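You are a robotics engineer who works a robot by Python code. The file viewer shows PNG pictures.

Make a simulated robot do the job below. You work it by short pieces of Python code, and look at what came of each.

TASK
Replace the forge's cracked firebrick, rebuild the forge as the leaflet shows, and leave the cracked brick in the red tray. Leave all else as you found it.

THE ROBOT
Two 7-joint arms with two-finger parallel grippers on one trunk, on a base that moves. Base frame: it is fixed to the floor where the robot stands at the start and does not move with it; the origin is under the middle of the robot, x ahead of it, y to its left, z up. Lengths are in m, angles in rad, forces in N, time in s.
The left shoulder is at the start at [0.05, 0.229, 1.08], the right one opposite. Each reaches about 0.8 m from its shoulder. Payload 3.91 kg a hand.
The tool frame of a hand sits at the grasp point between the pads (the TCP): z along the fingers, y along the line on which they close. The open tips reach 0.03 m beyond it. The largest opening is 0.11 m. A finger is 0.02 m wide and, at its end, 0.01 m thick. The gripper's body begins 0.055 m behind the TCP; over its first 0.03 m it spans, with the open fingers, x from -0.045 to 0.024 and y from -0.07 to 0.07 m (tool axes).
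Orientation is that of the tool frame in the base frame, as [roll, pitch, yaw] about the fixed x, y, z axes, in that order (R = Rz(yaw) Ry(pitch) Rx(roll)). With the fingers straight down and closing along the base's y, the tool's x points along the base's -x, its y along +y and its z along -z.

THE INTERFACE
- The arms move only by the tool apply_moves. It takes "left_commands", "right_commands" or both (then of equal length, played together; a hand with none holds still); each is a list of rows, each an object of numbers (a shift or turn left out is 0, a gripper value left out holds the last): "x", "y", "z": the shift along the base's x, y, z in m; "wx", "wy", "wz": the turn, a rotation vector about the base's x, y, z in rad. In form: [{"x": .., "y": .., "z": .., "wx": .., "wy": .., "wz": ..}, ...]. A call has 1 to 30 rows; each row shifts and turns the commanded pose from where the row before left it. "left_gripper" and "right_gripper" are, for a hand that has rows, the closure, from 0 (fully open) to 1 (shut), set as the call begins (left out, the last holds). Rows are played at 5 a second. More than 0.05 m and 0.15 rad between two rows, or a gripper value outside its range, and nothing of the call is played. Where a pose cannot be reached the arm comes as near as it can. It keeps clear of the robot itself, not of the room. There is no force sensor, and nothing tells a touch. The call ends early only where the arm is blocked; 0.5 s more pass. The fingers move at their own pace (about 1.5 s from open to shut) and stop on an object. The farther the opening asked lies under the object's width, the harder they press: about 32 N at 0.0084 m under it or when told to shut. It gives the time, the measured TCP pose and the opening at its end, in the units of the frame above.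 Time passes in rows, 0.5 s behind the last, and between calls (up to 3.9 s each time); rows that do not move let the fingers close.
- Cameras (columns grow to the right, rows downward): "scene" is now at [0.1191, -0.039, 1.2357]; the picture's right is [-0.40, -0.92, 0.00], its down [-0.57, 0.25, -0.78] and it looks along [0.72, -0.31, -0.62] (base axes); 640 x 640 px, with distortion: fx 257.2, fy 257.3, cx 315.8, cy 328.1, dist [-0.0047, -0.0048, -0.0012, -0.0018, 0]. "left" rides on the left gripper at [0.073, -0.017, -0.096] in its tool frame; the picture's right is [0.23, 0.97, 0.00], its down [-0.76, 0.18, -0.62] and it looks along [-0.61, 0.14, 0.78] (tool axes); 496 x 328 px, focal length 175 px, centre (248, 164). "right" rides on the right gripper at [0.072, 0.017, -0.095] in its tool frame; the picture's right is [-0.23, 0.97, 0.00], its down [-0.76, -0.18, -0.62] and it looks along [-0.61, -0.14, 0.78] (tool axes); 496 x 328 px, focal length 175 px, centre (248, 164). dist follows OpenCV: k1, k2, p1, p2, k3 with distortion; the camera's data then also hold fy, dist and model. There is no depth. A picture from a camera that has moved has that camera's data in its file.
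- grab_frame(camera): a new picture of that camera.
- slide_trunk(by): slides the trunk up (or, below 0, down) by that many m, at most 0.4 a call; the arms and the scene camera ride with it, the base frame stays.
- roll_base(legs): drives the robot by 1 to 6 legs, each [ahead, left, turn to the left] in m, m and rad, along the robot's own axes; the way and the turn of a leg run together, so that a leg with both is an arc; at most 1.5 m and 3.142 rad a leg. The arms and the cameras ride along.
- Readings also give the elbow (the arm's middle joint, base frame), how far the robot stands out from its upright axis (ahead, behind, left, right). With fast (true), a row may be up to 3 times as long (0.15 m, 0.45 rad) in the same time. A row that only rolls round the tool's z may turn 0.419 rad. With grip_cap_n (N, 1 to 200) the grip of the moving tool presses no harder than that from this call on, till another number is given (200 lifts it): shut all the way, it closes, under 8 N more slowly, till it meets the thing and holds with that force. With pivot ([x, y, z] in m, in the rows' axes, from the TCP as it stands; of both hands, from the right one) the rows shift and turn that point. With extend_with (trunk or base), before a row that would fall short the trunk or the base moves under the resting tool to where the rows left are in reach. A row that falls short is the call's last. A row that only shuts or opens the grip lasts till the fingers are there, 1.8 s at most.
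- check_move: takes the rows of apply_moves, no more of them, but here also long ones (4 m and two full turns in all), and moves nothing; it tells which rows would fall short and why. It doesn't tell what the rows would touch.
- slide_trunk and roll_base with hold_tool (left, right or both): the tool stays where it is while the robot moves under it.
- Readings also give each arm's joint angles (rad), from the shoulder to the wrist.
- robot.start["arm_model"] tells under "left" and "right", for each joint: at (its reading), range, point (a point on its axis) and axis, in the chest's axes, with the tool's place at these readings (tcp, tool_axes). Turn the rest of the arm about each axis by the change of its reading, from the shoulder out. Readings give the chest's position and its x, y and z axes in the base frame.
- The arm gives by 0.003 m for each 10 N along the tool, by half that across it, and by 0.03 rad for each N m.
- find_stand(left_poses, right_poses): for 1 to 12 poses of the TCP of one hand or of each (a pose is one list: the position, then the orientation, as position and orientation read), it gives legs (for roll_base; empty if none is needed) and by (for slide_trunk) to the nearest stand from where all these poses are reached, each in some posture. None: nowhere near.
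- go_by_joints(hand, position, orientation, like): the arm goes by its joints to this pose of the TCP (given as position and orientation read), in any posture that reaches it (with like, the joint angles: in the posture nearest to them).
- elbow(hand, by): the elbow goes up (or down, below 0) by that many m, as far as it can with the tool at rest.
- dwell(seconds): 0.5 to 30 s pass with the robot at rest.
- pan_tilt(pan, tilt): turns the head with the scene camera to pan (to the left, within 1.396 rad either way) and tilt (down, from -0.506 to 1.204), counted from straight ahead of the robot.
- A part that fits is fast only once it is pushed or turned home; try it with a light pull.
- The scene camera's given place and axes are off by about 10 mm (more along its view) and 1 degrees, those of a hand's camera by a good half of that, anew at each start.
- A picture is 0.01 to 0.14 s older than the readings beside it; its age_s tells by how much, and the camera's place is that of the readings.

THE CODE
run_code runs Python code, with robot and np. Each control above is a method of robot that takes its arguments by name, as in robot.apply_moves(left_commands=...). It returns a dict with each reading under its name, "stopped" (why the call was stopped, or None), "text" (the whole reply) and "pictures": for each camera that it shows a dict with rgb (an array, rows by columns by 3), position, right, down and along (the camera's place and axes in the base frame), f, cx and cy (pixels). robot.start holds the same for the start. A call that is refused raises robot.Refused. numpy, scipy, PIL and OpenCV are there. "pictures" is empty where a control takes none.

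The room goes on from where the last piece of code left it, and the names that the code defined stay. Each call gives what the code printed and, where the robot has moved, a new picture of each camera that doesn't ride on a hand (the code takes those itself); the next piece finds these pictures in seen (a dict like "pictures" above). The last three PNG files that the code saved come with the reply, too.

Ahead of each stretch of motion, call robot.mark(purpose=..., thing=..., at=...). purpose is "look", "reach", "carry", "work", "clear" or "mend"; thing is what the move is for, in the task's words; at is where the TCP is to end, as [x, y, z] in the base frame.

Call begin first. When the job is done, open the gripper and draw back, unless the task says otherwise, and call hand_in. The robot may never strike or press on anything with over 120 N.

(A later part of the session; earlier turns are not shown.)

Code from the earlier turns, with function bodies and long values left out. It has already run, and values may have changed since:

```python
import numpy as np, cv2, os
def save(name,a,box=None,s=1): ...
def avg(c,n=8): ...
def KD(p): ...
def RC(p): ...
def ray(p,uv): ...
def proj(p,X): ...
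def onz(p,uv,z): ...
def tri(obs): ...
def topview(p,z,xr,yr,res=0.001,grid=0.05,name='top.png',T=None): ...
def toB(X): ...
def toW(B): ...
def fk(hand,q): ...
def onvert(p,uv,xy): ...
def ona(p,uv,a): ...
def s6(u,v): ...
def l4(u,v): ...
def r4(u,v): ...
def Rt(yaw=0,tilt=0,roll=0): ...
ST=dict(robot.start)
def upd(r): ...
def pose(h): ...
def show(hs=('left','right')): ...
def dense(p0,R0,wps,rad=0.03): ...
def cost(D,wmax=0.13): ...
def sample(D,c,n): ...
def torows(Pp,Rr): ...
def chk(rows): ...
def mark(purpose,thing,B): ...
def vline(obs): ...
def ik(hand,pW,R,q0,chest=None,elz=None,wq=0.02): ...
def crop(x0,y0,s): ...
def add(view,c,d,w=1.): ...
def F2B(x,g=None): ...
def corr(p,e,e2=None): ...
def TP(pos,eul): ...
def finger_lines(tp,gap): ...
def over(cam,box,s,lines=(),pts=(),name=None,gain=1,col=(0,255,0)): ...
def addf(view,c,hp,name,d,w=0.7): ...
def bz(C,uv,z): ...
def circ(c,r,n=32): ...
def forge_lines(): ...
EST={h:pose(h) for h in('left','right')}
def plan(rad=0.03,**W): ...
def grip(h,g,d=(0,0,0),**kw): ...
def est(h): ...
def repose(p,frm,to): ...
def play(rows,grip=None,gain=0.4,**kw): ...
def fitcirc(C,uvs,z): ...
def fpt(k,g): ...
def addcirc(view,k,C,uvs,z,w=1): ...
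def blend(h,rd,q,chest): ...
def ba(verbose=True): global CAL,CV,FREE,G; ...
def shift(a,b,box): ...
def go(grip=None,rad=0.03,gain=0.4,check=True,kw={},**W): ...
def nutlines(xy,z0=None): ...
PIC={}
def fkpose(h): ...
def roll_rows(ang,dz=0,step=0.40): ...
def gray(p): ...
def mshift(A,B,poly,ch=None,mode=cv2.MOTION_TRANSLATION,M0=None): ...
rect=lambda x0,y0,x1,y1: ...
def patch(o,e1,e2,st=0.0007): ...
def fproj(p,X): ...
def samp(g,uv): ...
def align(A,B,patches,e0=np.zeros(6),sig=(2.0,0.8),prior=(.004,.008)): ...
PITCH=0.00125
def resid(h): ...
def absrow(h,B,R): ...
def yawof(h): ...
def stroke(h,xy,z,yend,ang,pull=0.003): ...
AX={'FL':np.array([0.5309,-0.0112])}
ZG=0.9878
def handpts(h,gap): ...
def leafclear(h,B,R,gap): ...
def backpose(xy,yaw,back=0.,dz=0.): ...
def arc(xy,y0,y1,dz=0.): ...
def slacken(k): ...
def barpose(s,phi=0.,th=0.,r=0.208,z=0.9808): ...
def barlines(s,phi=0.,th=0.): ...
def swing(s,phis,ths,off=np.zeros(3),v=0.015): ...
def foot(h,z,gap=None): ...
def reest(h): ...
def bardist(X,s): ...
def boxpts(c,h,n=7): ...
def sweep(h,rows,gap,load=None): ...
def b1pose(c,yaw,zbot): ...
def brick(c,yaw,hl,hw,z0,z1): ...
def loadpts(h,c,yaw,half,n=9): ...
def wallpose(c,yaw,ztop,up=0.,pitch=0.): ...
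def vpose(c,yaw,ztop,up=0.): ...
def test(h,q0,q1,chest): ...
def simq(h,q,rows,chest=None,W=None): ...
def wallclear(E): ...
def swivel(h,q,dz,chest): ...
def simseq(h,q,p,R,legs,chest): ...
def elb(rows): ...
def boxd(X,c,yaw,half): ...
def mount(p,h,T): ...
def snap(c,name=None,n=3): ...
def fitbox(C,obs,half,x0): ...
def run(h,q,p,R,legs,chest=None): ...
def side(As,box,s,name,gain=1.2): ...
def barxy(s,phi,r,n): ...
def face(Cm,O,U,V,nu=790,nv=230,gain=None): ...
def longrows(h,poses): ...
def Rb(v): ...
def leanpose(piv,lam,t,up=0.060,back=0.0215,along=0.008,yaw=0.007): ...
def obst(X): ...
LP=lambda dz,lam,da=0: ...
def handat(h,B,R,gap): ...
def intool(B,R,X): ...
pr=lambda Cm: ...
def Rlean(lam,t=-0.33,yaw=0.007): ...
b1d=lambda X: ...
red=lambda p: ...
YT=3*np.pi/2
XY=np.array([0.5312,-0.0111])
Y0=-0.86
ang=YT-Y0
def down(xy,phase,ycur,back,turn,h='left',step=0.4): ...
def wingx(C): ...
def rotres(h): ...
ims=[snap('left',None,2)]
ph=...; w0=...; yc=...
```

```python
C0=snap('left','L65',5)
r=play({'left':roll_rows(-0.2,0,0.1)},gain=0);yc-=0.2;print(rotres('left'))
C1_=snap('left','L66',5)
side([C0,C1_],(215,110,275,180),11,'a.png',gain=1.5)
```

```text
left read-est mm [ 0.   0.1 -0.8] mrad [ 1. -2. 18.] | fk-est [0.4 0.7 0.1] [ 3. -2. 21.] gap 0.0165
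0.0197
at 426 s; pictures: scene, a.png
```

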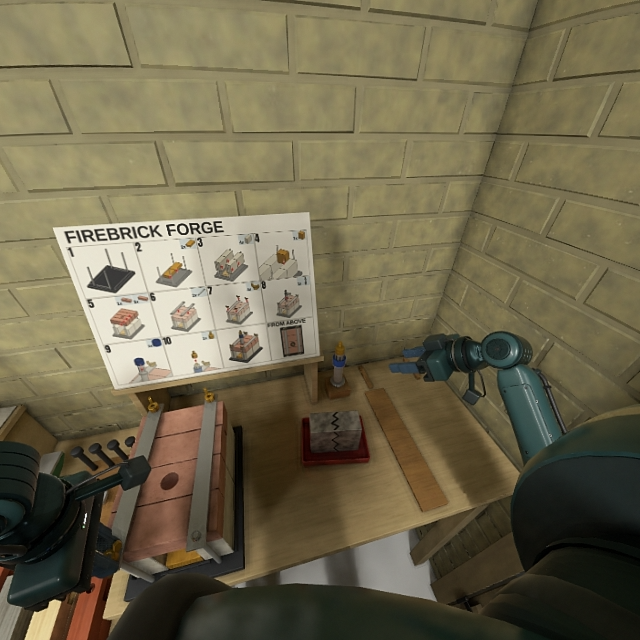

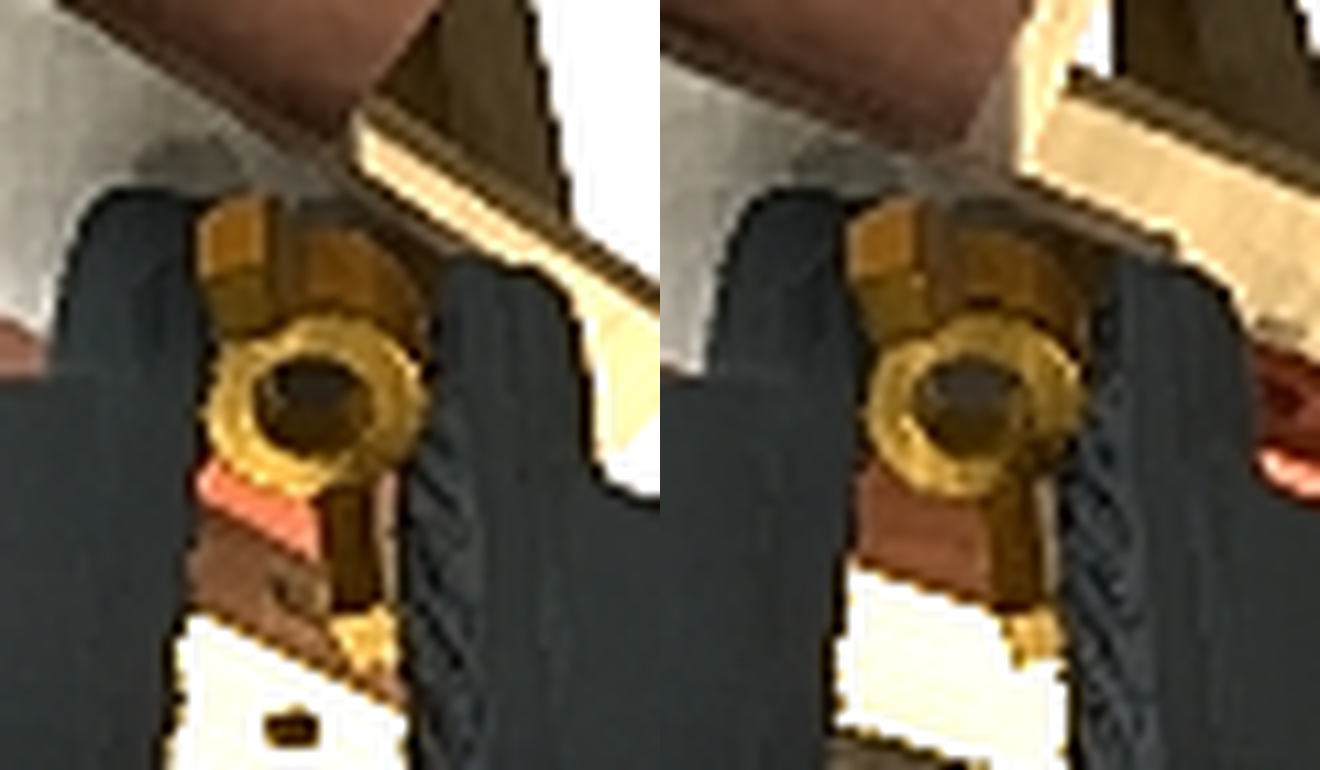

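```python
mark('clear','front left wing nut',[*XY,1.03])
play({'left':[dict(wz=0.03)]},grip={'left':0.044},gain=0.0)
C=snap('left','L67',5);PIC['FLtight']=C
over(C,(200,95,300,180),8,name='b.png',gain=1.5)
reest('left')
BLn=AX['BL']
pre=backpose(BLn,0.73,back=0.05)
pth=[(np.array([*XY,1.03]),Rt(yc,0),0.03),(np.array([0.63,-0.025,1.05]),Rt(1.15,0.35)),(*pre,0.035)]
rows=plan(left=pth,rad=0.03);elb(rows);print(chk(rows));X=sweep('left',rows['left'],0.03);print(obst(X))
for y_ in (0.73,0.4,0,-0.62): print(y_,leafclear('left',*backpose(BLn,y_),0.048))
mark('reach','back left wing nut',backpose(BLn,0.73)[0])
go(left=pth,rad=0.03,gain=0.5,grip=dict(left=0.034))
C=snap('left','L68',5)
over(C,(190,80,320,190),8,name='a.png',gain=1.4,lines=nutlines(BLn)+[[np.array([*BLn,0.975])+s*0.018*np.array([np.cos(0.42),np.sin(0.42),0]) for s in(-1,1)]])
```

```text
left read-est mm [ 0.   0.1 -0.8] mrad [ 2. -2. -4.] | fk-est [0.4 0.4 0.4] [ 2. -3. -2.] gap 0.0442
left n 13  |J6| max 1.79 end [0.54  0.149 1.249] q [ 1.56  0.41 -1.83  1.83 -2.28  1.63 -1.09]
every row is in reach
{'burner': 0.2999, 'cracked': 0.2072, 'barR': 0.0695, 'barL': 0.0047, 'leaf': 0.0299, 'rodFR': 0.0925, 'rodFL': 0.0097, 'roof': 0.0475, 'wallR': 0.0922, 'wallL': 0.0558, 'b2': 0.2423, 'zmin': 0.9607}
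0.73 (np.float64(0.005), np.float64(0.9585))
0.4 (np.float64(0.0113), np.float64(0.9585))
0 (np.float64(0.0208), np.float64(0.9585))
-0.62 (np.float64(0.0067), np.float64(0.9585))
left n 13  |J6| max 1.79 end [0.54  0.149 1.249] q [ 1.56  0.41 -1.83  1.83 -2.28  1.63 -1.09]
  left read-est mm [-0.8 -1.8 -0.5] mrad [4. 5. 1.] | fk-est [ 0.2 -0.6  0.2] [2. 3. 1.] gap 0.0342
at 430 s; pictures: scene, b.png, a.png
```

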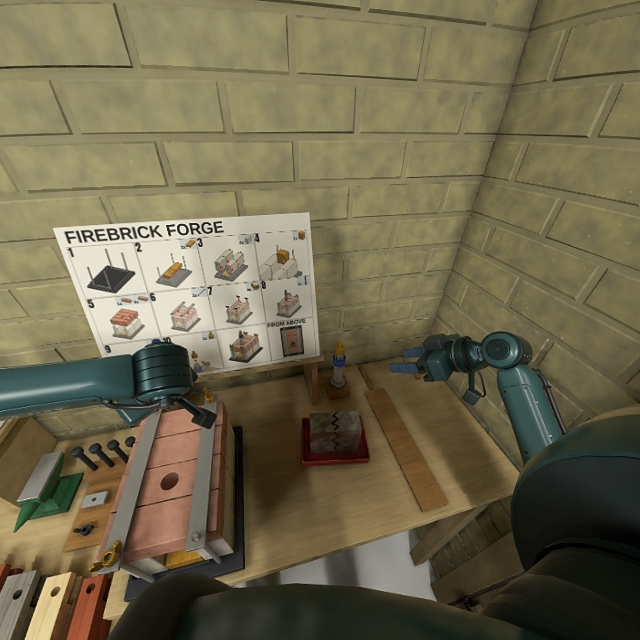

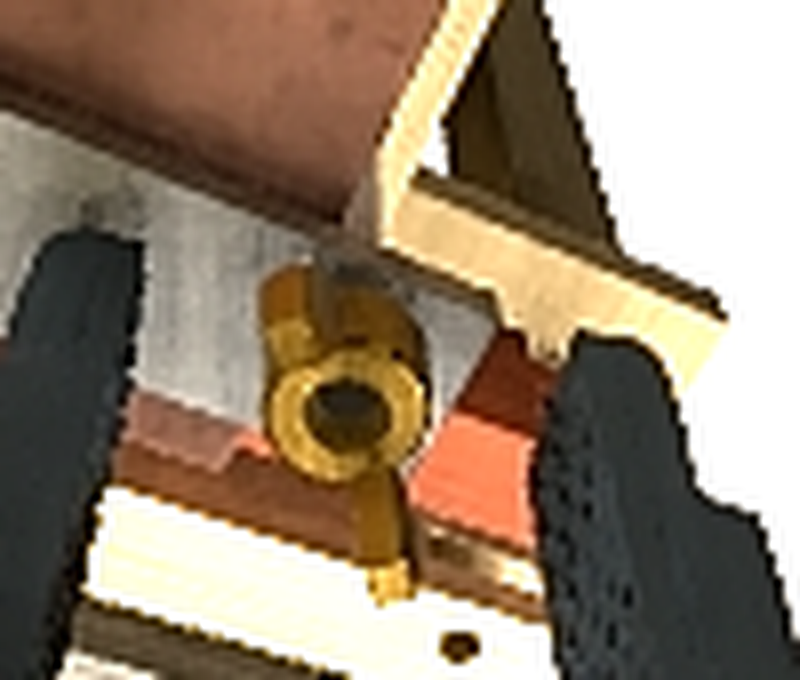

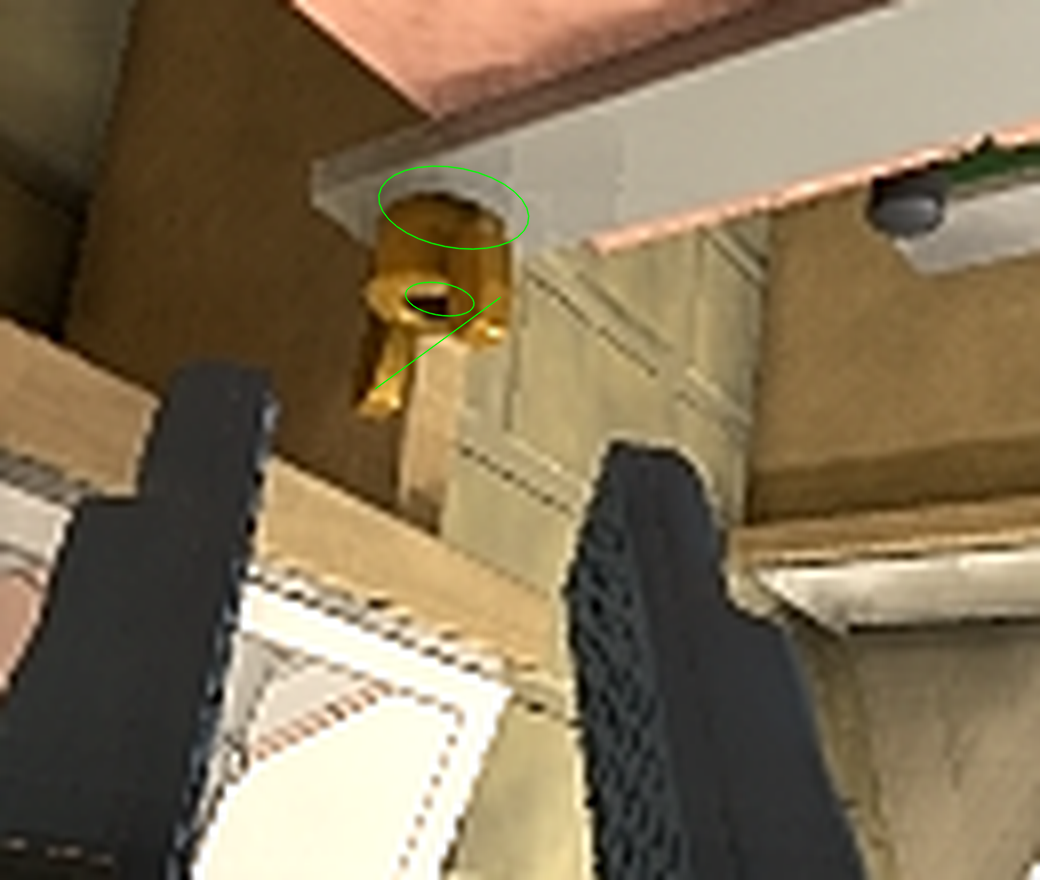

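```python
go(left=[(*backpose(BLn,0.71,back=0.02),0.02),(*backpose(BLn,0.71),0.012)],gain=0.3,rad=0.003)
mark('work','back left wing nut',backpose(BLn,-0.62)[0])
grip('left',0,gain=0.2)
C0=snap('left','L69',4)
go(left=arc(BLn,0.71,-0.62),gain=0.1,rad=0.002)
C1_=snap('left','L70',4);print(rotres('left'))
grip('left',0.048,gain=0.2)
C2=snap('left','L71',4)
side([C0,C1_,C2],(205,105,295,190),5.8,'a.png',gain=1.4)
def winglines(xy,w,z=0.9775): return [[np.array([*xy,z])+s*0.016*np.array([np.cos(w),np.sin(w),0]) for s in(-1,1)]]
over(C2,(205,105,295,190),10,name='b.png',gain=1.4,lines=winglines(BLn,-0.91)+nutlines(BLn))
```

```text
left n 5  |J6| max 1.59 end [0.539 0.15  1.242] q [ 1.54  0.42 -1.93  1.72 -2.33  1.47 -1.12]
  left read-est mm [-0.4  0.8 -2.4] mrad [3. 2. 6.] | fk-est [ 0.4 -0.  -0.4] [2. 2. 7.] gap 0.0342
  left read-est mm [-0.8  0.3 -2.1] mrad [-2. -3. -3.] | fk-est [-0.4 -0.6 -0.5] [-3. -2. -4.] gap 0.0161
left n 12  |J6| max 1.44 end [0.484 0.208 1.33 ] q [ 1.92  0.64 -2.49  1.77 -1.86  0.17 -2.56]
  left read-est mm [-0.3  2.8 -1.1] mrad [-2.  5.  6.] | fk-est [ 0.2  1.9 -0.8] [-3.  4.  8.] gap 0.0161
0.0063
  left read-est mm [-0.5 -1.   0.1] mrad [-3.  2.  5.] | fk-est [0.2 0.6 0.3] [-3.  3.  7.] gap 0.0481
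at 436 s; pictures: scene, a.png, b.png
```

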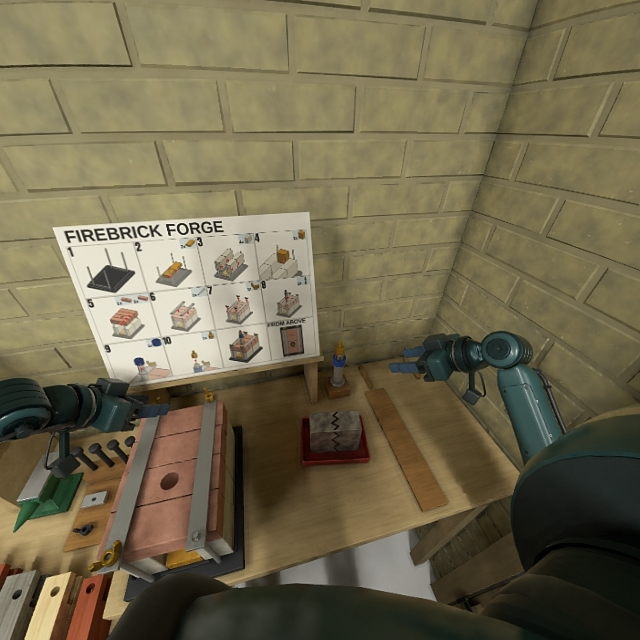

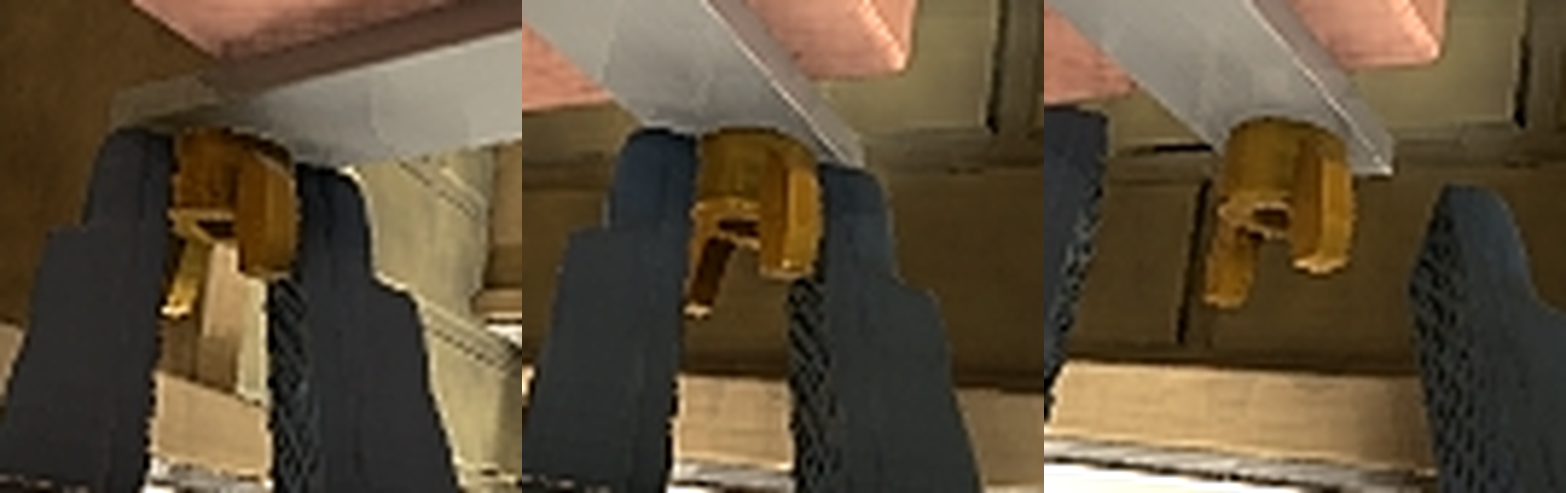

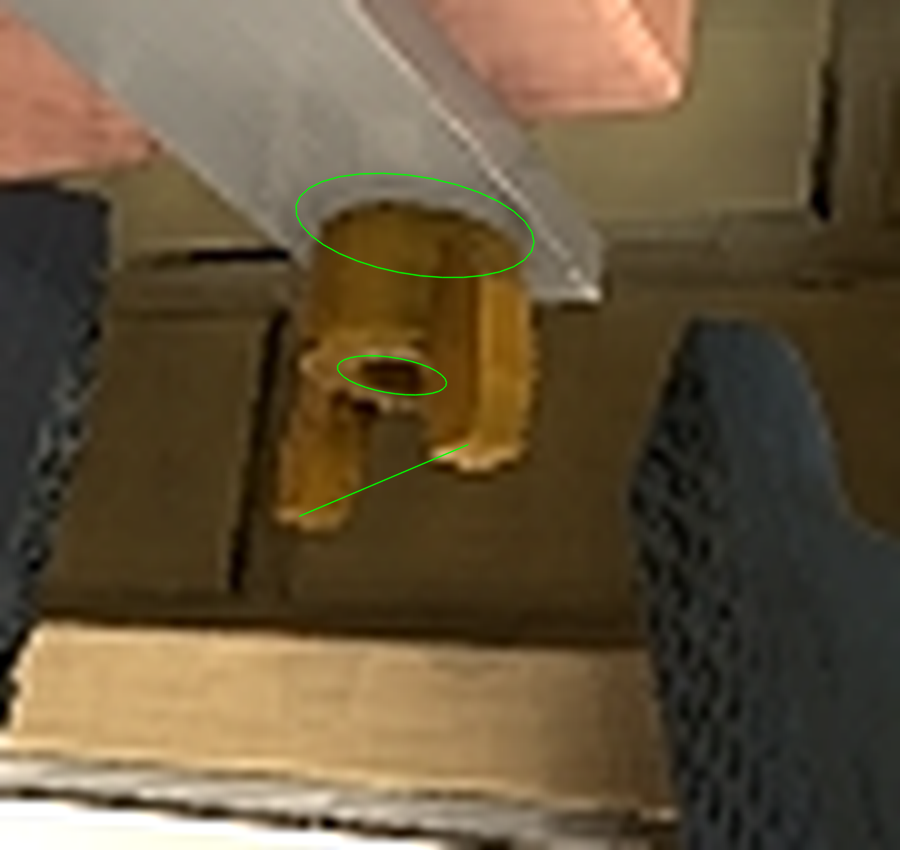

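```python
go(left=arc(BLn,-0.62,0.65),gain=0.3,rad=0.002)
grip('left',0,gain=0.1);r0=rotres('left')
C0=snap('left',None,4)
go(left=arc(BLn,0.65,0.0),gain=0.0,rad=0.002);print('rot',r0,rotres('left'),ST['left_finger_gap'])
C1_=snap('left','L72',4)
side([C0,C1_],(205,105,295,190),8,'a.png',gain=1.4)
```

```text
left n 12  |J6| max 1.48 end [0.531 0.161 1.229] q [ 1.49  0.46 -1.86  1.75 -2.39  1.48 -1.19]
  left read-est mm [-1.  -1.1  0.1] mrad [-1.  2. -2.] | fk-est [ 0.2 -0.4 -0.2] [-1.  0.  1.] gap 0.0481
  left read-est mm [-1.1 -0.7  0. ] mrad [-1.  2. -2.] | fk-est [-0.3 -0.1 -1.1] [-0.  2.  2.] gap 0.0363
left n 7  |J6| max 1.45 end [0.483 0.221 1.248] q [ 1.56  0.71 -1.97  1.9  -2.47  0.95 -1.71]
  left read-est mm [-0.9  0.4 -1. ] mrad [1. 3. 1.] | fk-est [-0.3 -0.1 -0.5] [1. 1. 3.] gap 0.0363
rot -0.0 0.0021 0.0363
at 441 s; pictures: scene, a.png
```

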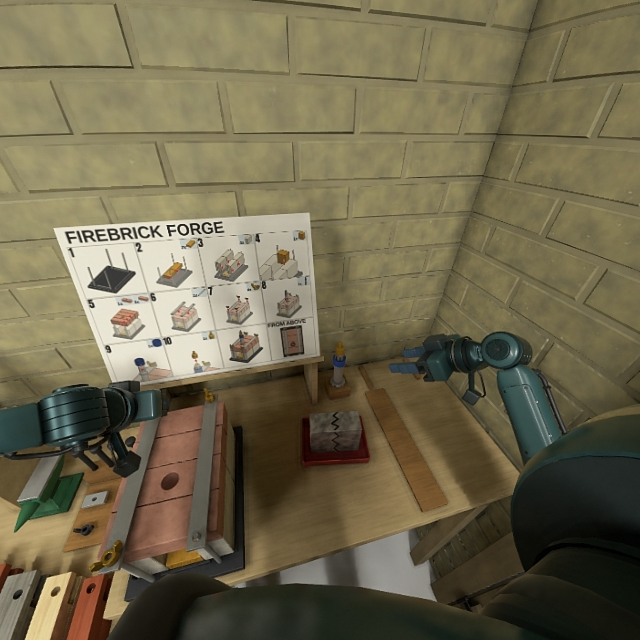

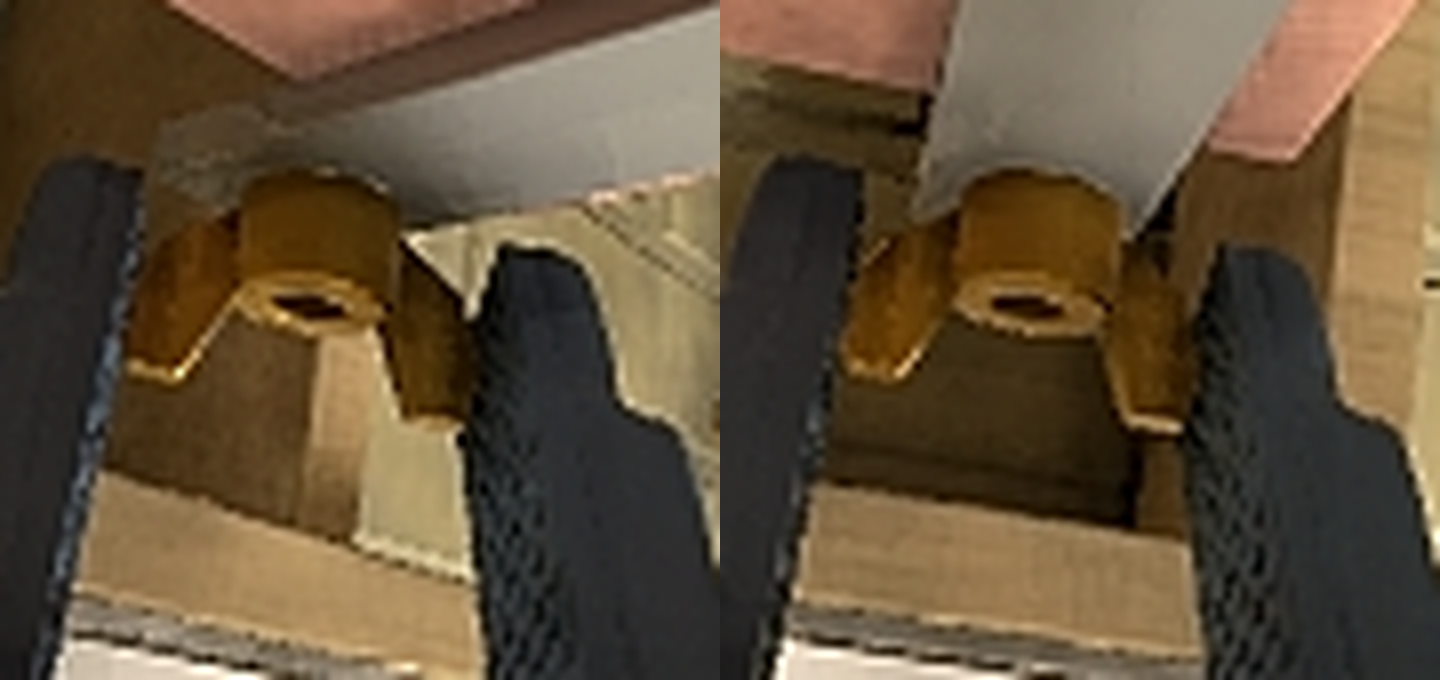

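```python
def snug(xy,y0,ymin,step=0.1,lim=0.011):
    y=y0;ims=[]
    while y-step>=ymin-1e-6:
        y-=step;play({'left':[absrow('left',*backpose(xy,y))]},gain=0)
        rr=rotres('left');print(round(y,2),'rot',rr,'gap',ST['left_finger_gap']);ims.append(snap('left',None,2))
        if rr>lim or ST['left_finger_gap']<0.0352: break
    return y,ims
yb_,ims=snug(BLn,0.0,-0.4,step=0.1)
side([C1_]+ims,(212,115,280,170),4.5,'a.png',gain=1.5)
```

```text
left read-est mm [-0.1  0.8 -1. ] mrad [1. 3. 3.] | fk-est [-0.3 -0.1 -1.2] [2. 3. 5.] gap 0.0363
-0.1 rot 0.0037 gap 0.0363
  left read-est mm [ 0.1 -0.5 -1.1] mrad [ 4.  6. 11.] | fk-est [-0.3  0.9 -0.7] [ 4.  5. 11.] gap 0.0363
-0.2 rot 0.011 gap 0.0363
  left read-est mm [ 0.1  0.7 -0.7] mrad [2. 3. 3.] | fk-est [-0.3  0.5 -1.4] [4. 5. 5.] gap 0.0363
-0.3 rot 0.0041 gap 0.0363
  left read-est mm [ 1.   0.7 -1.5] mrad [2. 1. 3.] | fk-est [ 0.4 -0.2 -0.3] [2. 2. 3.] gap 0.0365
-0.4 rot 0.0032 gap 0.0365
at 444 s; pictures: scene, a.png
```

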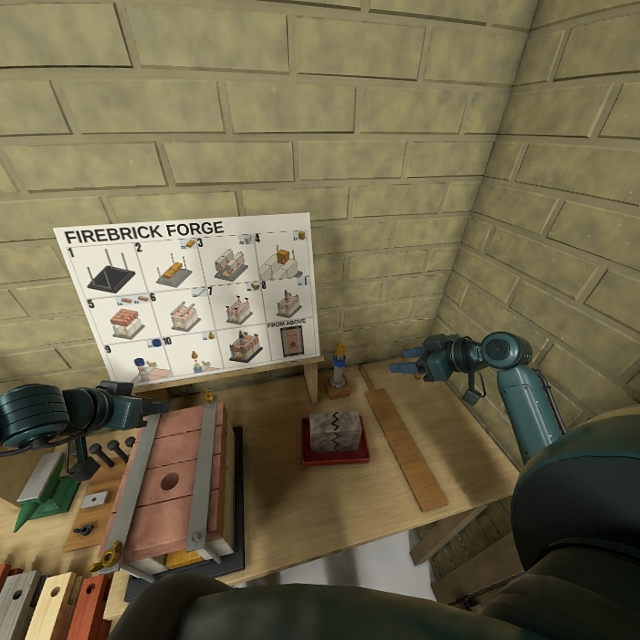

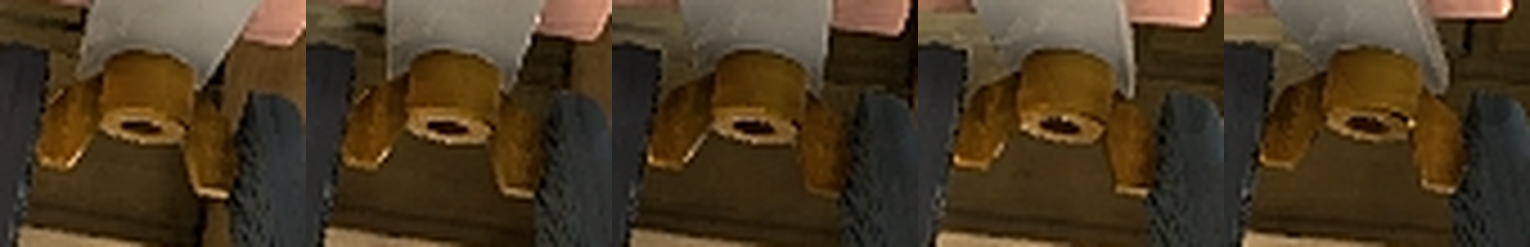

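```python
yb_,ims2=snug(BLn,-0.4,-0.62,step=0.11)
C=snap('left','L73',5)
side([C1_,C],(212,115,280,170),10,'a.png',gain=1.6)
over(C,(212,115,280,170),12,name='b.png',gain=1.6,lines=winglines(BLn,yb_+np.pi/2))
```

```text
left read-est mm [ 0.5  1.8 -0.8] mrad [4. 3. 9.] | fk-est [0.4 0.6 1.4] [1. 2. 6.] gap 0.0366
-0.51 rot 0.0075 gap 0.0366
  left read-est mm [-0.4  0.9 -0. ] mrad [1. 4. 1.] | fk-est [0.2 1.  0.2] [1. 5. 1.] gap 0.0359
-0.62 rot 0.0007 gap 0.0359
at 445 s; pictures: scene, a.png, b.png
```

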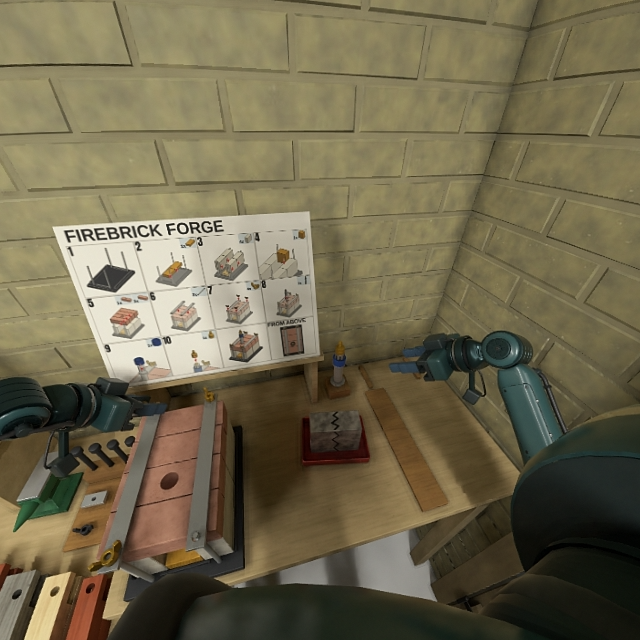

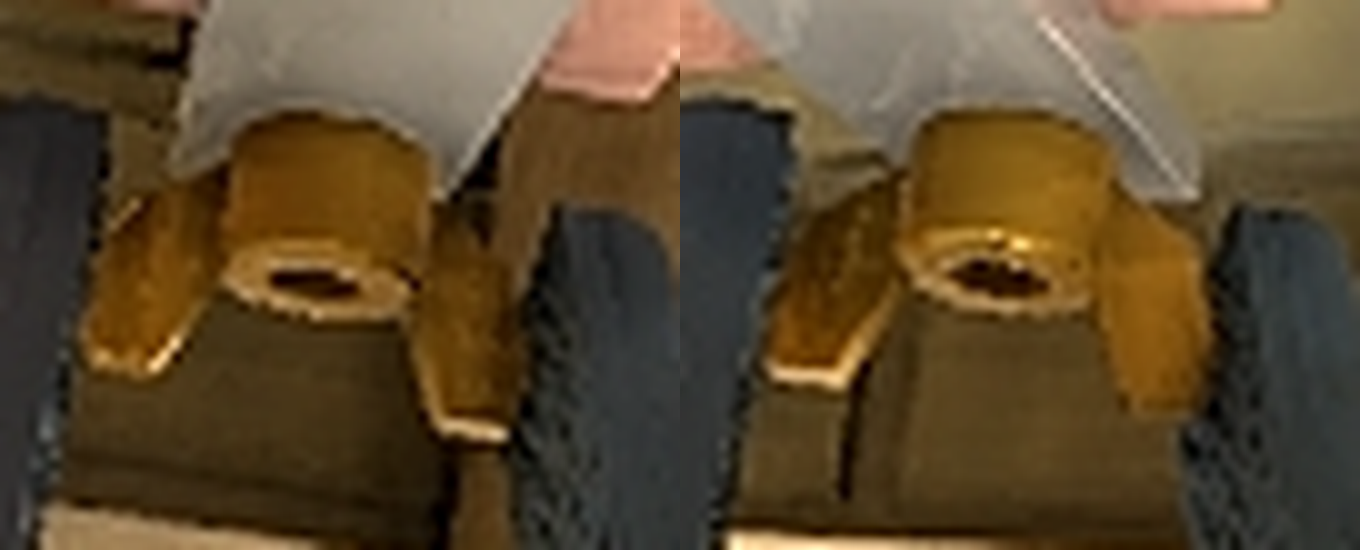

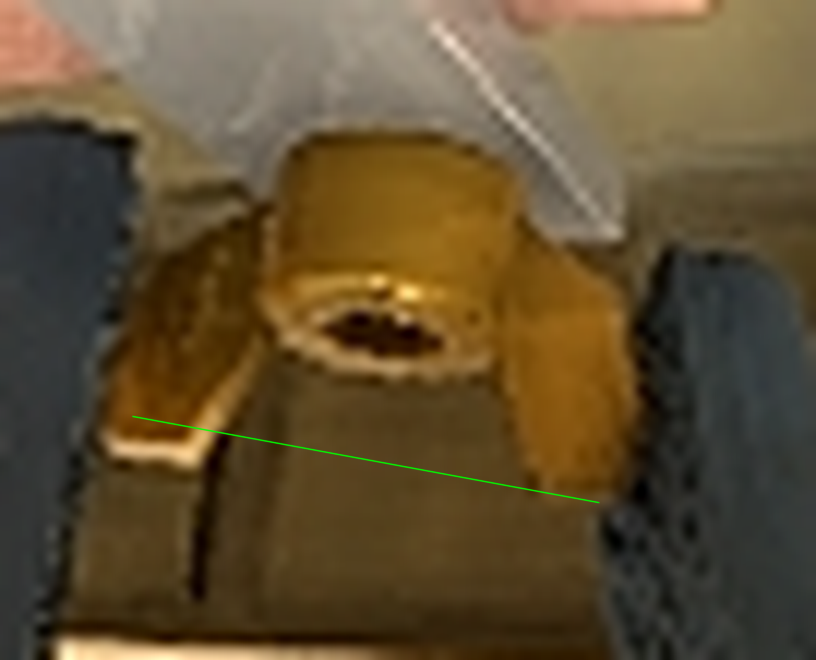

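```python
mark('clear','back left wing nut',backpose(BLn,-0.62,back=0.05)[0])
grip('left',0.048,gain=0.3)
BRn=AX['BR']
pth=[(*backpose(BLn,-0.6,back=0.045),0.025),(np.array([0.715,-0.06,1.035]),Rt(0.05,0.7)),(*backpose(BRn,0.70,back=0.05),0.035)]
rows=plan(left=pth,rad=0.02);X=sweep('left',rows['left'],0.048);print(obst(X),[leafclear('left',*backpose(BRn,y_),0.048) for y_ in (0.7,0.55,-0.76)])
mark('reach','back right wing nut',backpose(BRn,0.70)[0])
go(left=pth,rad=0.02,gain=0.5)
C=snap('left','L74',5)
over(C,(190,80,320,190),8,name='a.png',gain=1.4,lines=nutlines(BRn)+winglines(BRn,0.45))
```

```text
left read-est mm [-0.2 -1.1 -1. ] mrad [-1.  2. -0.] | fk-est [ 0.5 -0.2  0.8] [-2.  3.  1.] gap 0.0476
{'burner': 0.2054, 'cracked': 0.1399, 'barR': 0.0408, 'barL': 0.0074, 'leaf': 0.0068, 'rodFR': 0.0894, 'rodFL': 0.0866, 'roof': 0.0108, 'wallR': 0.1178, 'wallL': 0.0878, 'b2': 0.1936, 'zmin': 0.96} [(np.float64(0.0049), np.float64(0.9585)), (np.float64(0.0075), np.float64(0.9585)), (np.float64(0.004), np.float64(0.9585))]
left n 14  |J6| max 1.67 end [0.576 0.055 1.255] q [ 1.58  0.09 -1.84  1.65 -2.18  1.67 -0.99]
  left read-est mm [-0.3 -1.1 -0.3] mrad [-0.  4.  1.] | fk-est [ 0.2 -0.5  1.7] [-1.  4.  3.] gap 0.0476
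at 449 s; pictures: scene, a.png
```

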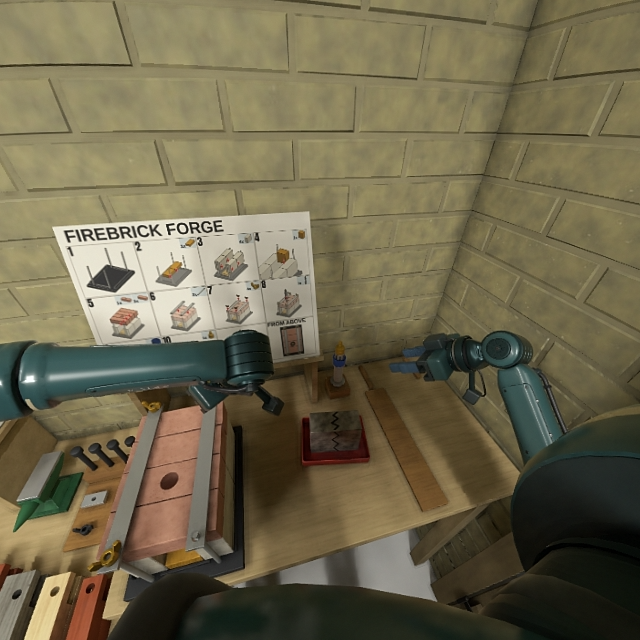

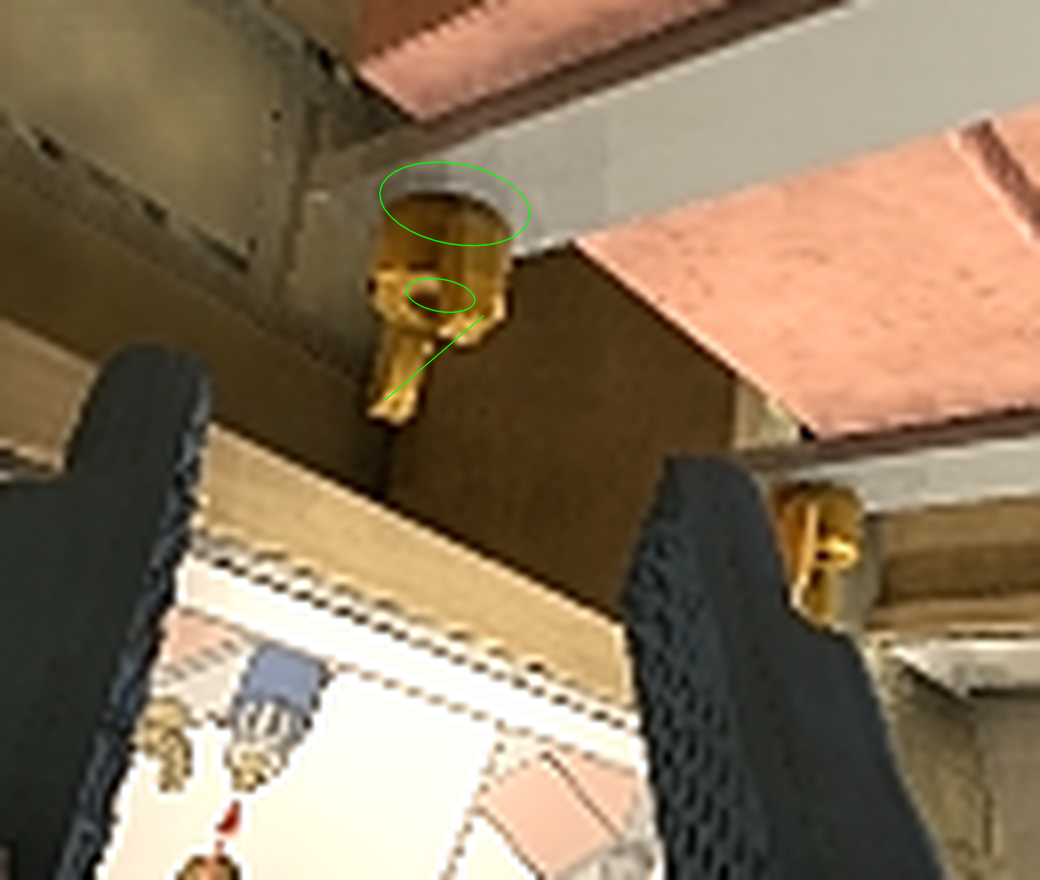

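```python
go(left=[(*backpose(BRn,0.70,back=0.02),0.02),(*backpose(BRn,0.70),0.012)],gain=0.3,rad=0.003,grip=dict(left=0.032))
mark('work','back right wing nut',backpose(BRn,-0.5)[0])
grip('left',0,gain=0.2)
C0=snap('left',None,3)
go(left=arc(BRn,0.70,-0.72),gain=0.1,rad=0.002)
C1_=snap('left',None,3)
grip('left',0.048,gain=0.2)
C2=snap('left','L75',4)
side([C0,C1_],(205,105,295,190),7,'a.png',gain=1.4)
over(C2,(205,105,295,190),10,name='b.png',gain=1.4,lines=winglines(BRn,-0.90)+nutlines(BRn))
```

```text
left n 5  |J6| max 1.68 end [0.573 0.061 1.232] q [ 1.51  0.11 -1.89  1.55 -2.26  1.58 -1.05]
  left read-est mm [ 0.8  0.3 -2. ] mrad [-1. -4.  1.] | fk-est [0.9 0.8 0.2] [-3. -4.  4.] gap 0.0319
  left read-est mm [ 0.6  0.3 -0.8] mrad [-2. -4. -1.] | fk-est [0.3 0.4 1.2] [-2. -3.  3.] gap 0.0167
left n 13  |J6| max 1.55 end [0.525 0.164 1.312] q [ 1.81  0.46 -2.3   1.76 -2.07  0.31 -2.31]
  left read-est mm [ 0.5  2.8 -0.6] mrad [-5. -1. -5.] | fk-est [ 0.6  0.7 -0.7] [-4. -1. -2.] gap 0.0165
  left read-est mm [-0.8 -0.   0.3] mrad [ 3. -2. -5.] | fk-est [-0.6 -0.5 -0. ] [ 3. -3. -5.] gap 0.0476
at 455 s; pictures: scene, a.png, b.png
```

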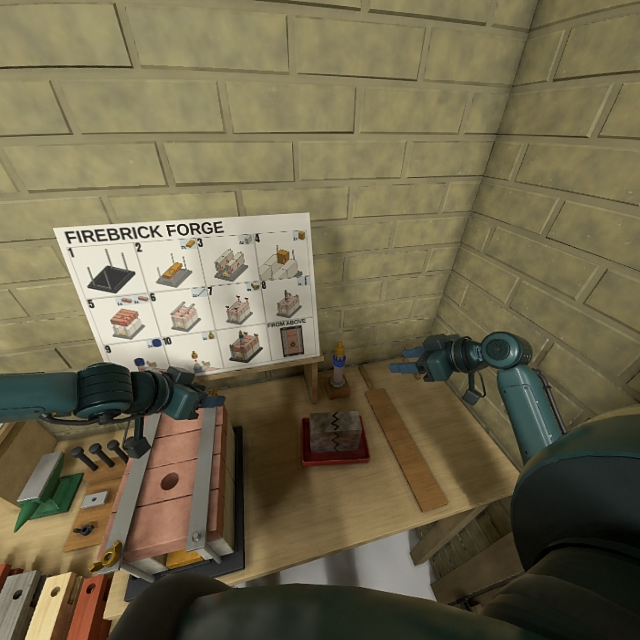

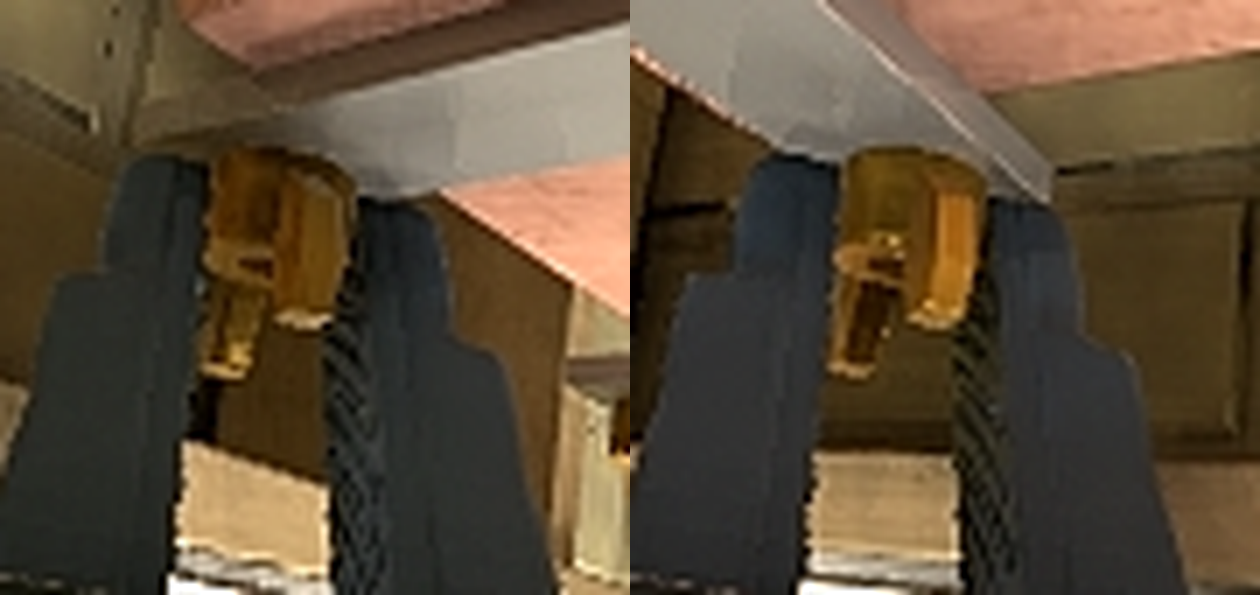

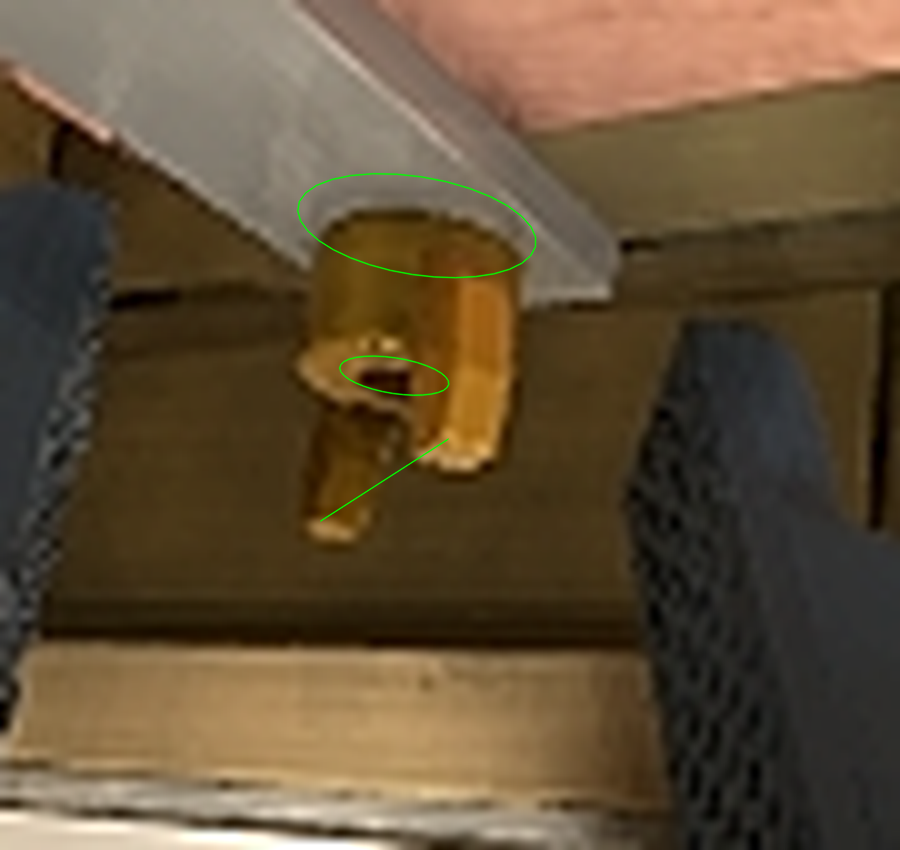

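```python
go(left=arc(BRn,-0.72,0.67),gain=0.3,rad=0.002)
grip('left',0,gain=0.1)
C0=snap('left',None,4)
go(left=arc(BRn,0.67,-0.52),gain=0.0,rad=0.002);print('rot',rotres('left'),ST['left_finger_gap'])
C1_=snap('left','L76',4)
side([C0,C1_],(212,115,280,170),10,'a.png',gain=1.6)
```

```text
left n 13  |J6| max 1.59 end [0.571 0.068 1.222] q [ 1.47  0.13 -1.85  1.57 -2.31  1.59 -1.09]
  left read-est mm [-0.7 -0.2 -0.4] mrad [-3.  2.  2.] | fk-est [-0.2 -0.4 -0.8] [-4.  1.  0.] gap 0.0476
  left read-est mm [-0.6 -0.1 -0.2] mrad [-2.  1.  1.] | fk-est [-0.3  0.1 -1.1] [-1.  1. -0.] gap 0.0365
left n 11  |J6| max 1.57 end [0.52  0.179 1.269] q [ 1.65  0.52 -2.08  1.81 -2.3   0.61 -2.08]
  left read-est mm [-0.4  2.5 -0. ] mrad [0. 1. 6.] | fk-est [-0.2  0.8 -0.4] [ 0. -0.  4.] gap 0.0365
rot 0.0052 0.0365
at 461 s; pictures: scene, a.png
```

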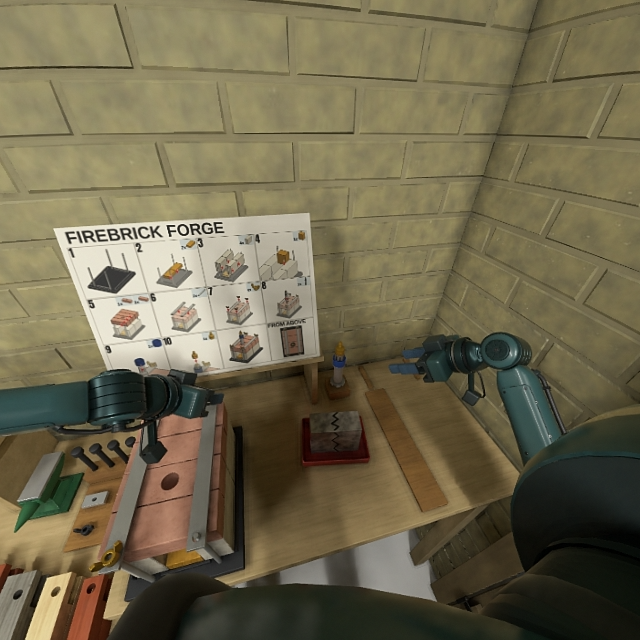

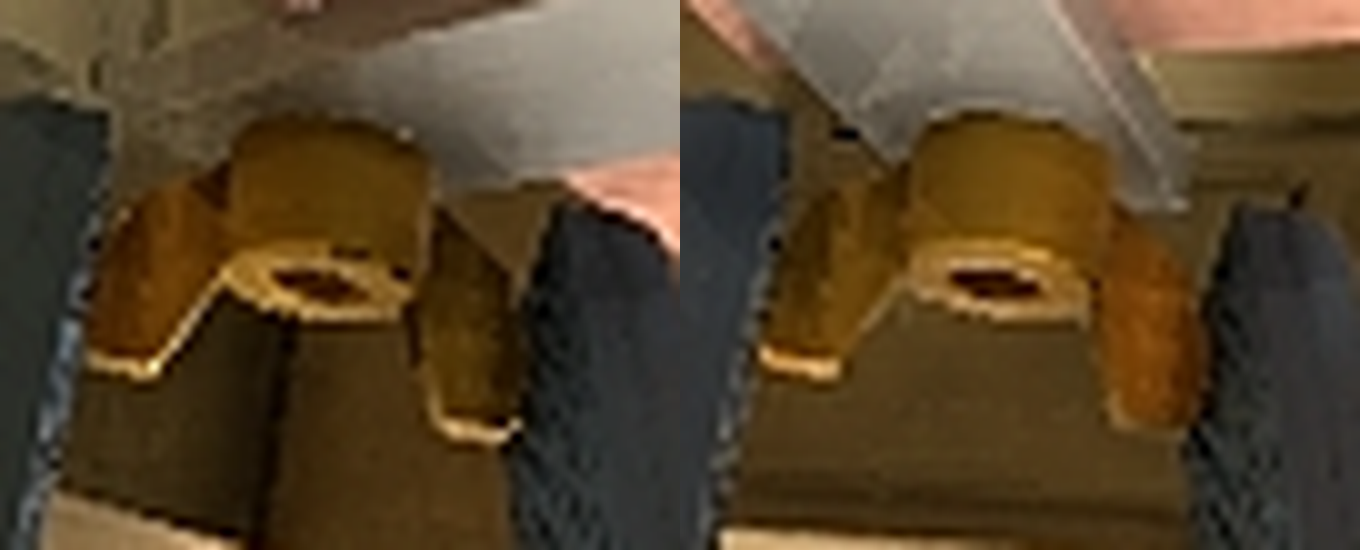

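```python
go(left=arc(BRn,-0.52,-0.72),gain=0.0,rad=0.002);print('rot',rotres('left'),ST['left_finger_gap'])
C2=snap('left','L77',4)
side([C1_,C2],(212,115,280,170),10,'a.png',gain=1.6)
```

```text
left n 4  |J6| max 0.57 end [0.522 0.173 1.298] q [ 1.76  0.5  -2.23  1.76 -2.06  0.36 -2.38]
  left read-est mm [-0.4  1.2 -0.3] mrad [ 1. -1.  7.] | fk-est [-0.6  0.7 -1.1] [2. 0. 6.] gap 0.0365
rot 0.0063 0.0365
at 462 s; pictures: scene, a.png
```

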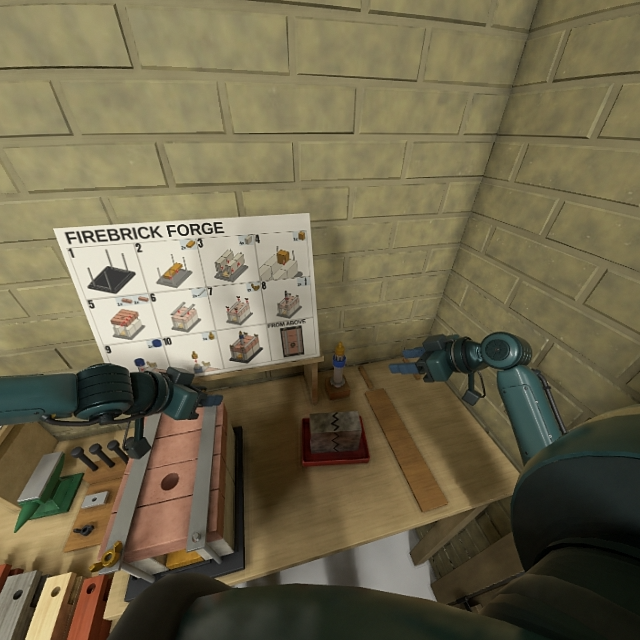

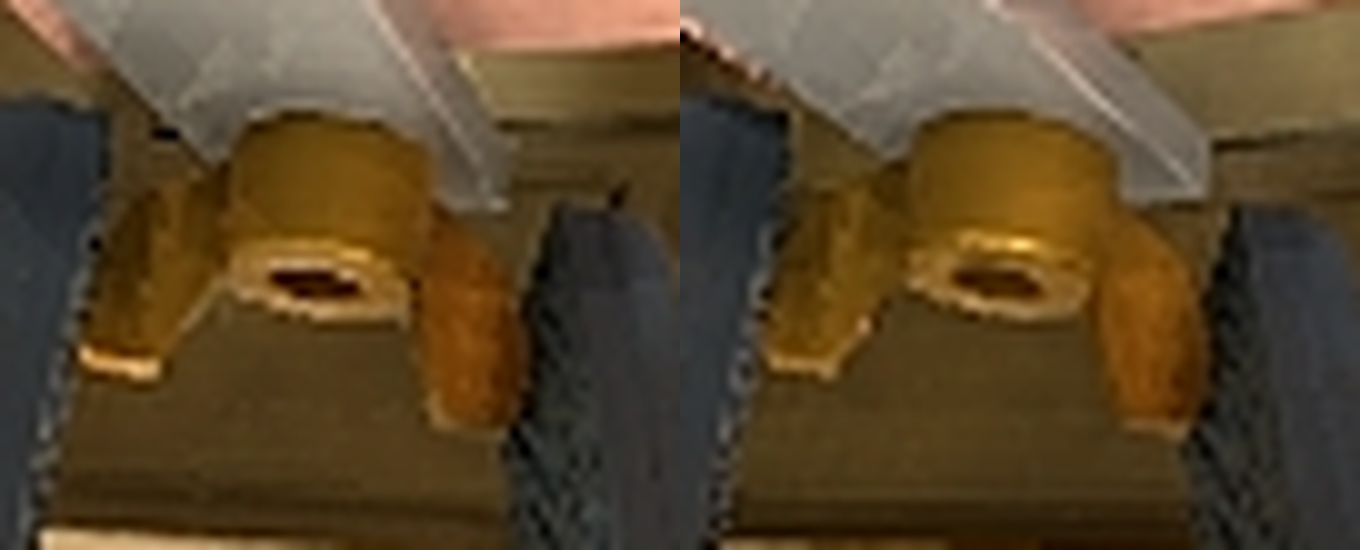

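```python
S=snap('scene','S9',10)
side([CV['S8'],S],(175,505,235,565),12,'a.png',gain=1.3)
over(C2,(0,0,496,200),3,name='b.png',gain=1.2)
M,cc=mshift(CV['S8'],S,rect(186,528,208,550));print('bar end',M[:,2],cc)
M,cc=mshift(CV['S8'],S,rect(222,545,248,575));print('plate',M[:,2],cc)
```

```text
bar end [-1.2283  0.4287] 0.42201460773721433
plate [-0.122  -0.3024] 0.9975512296072259
at 462 s; pictures: a.png, b.png
```

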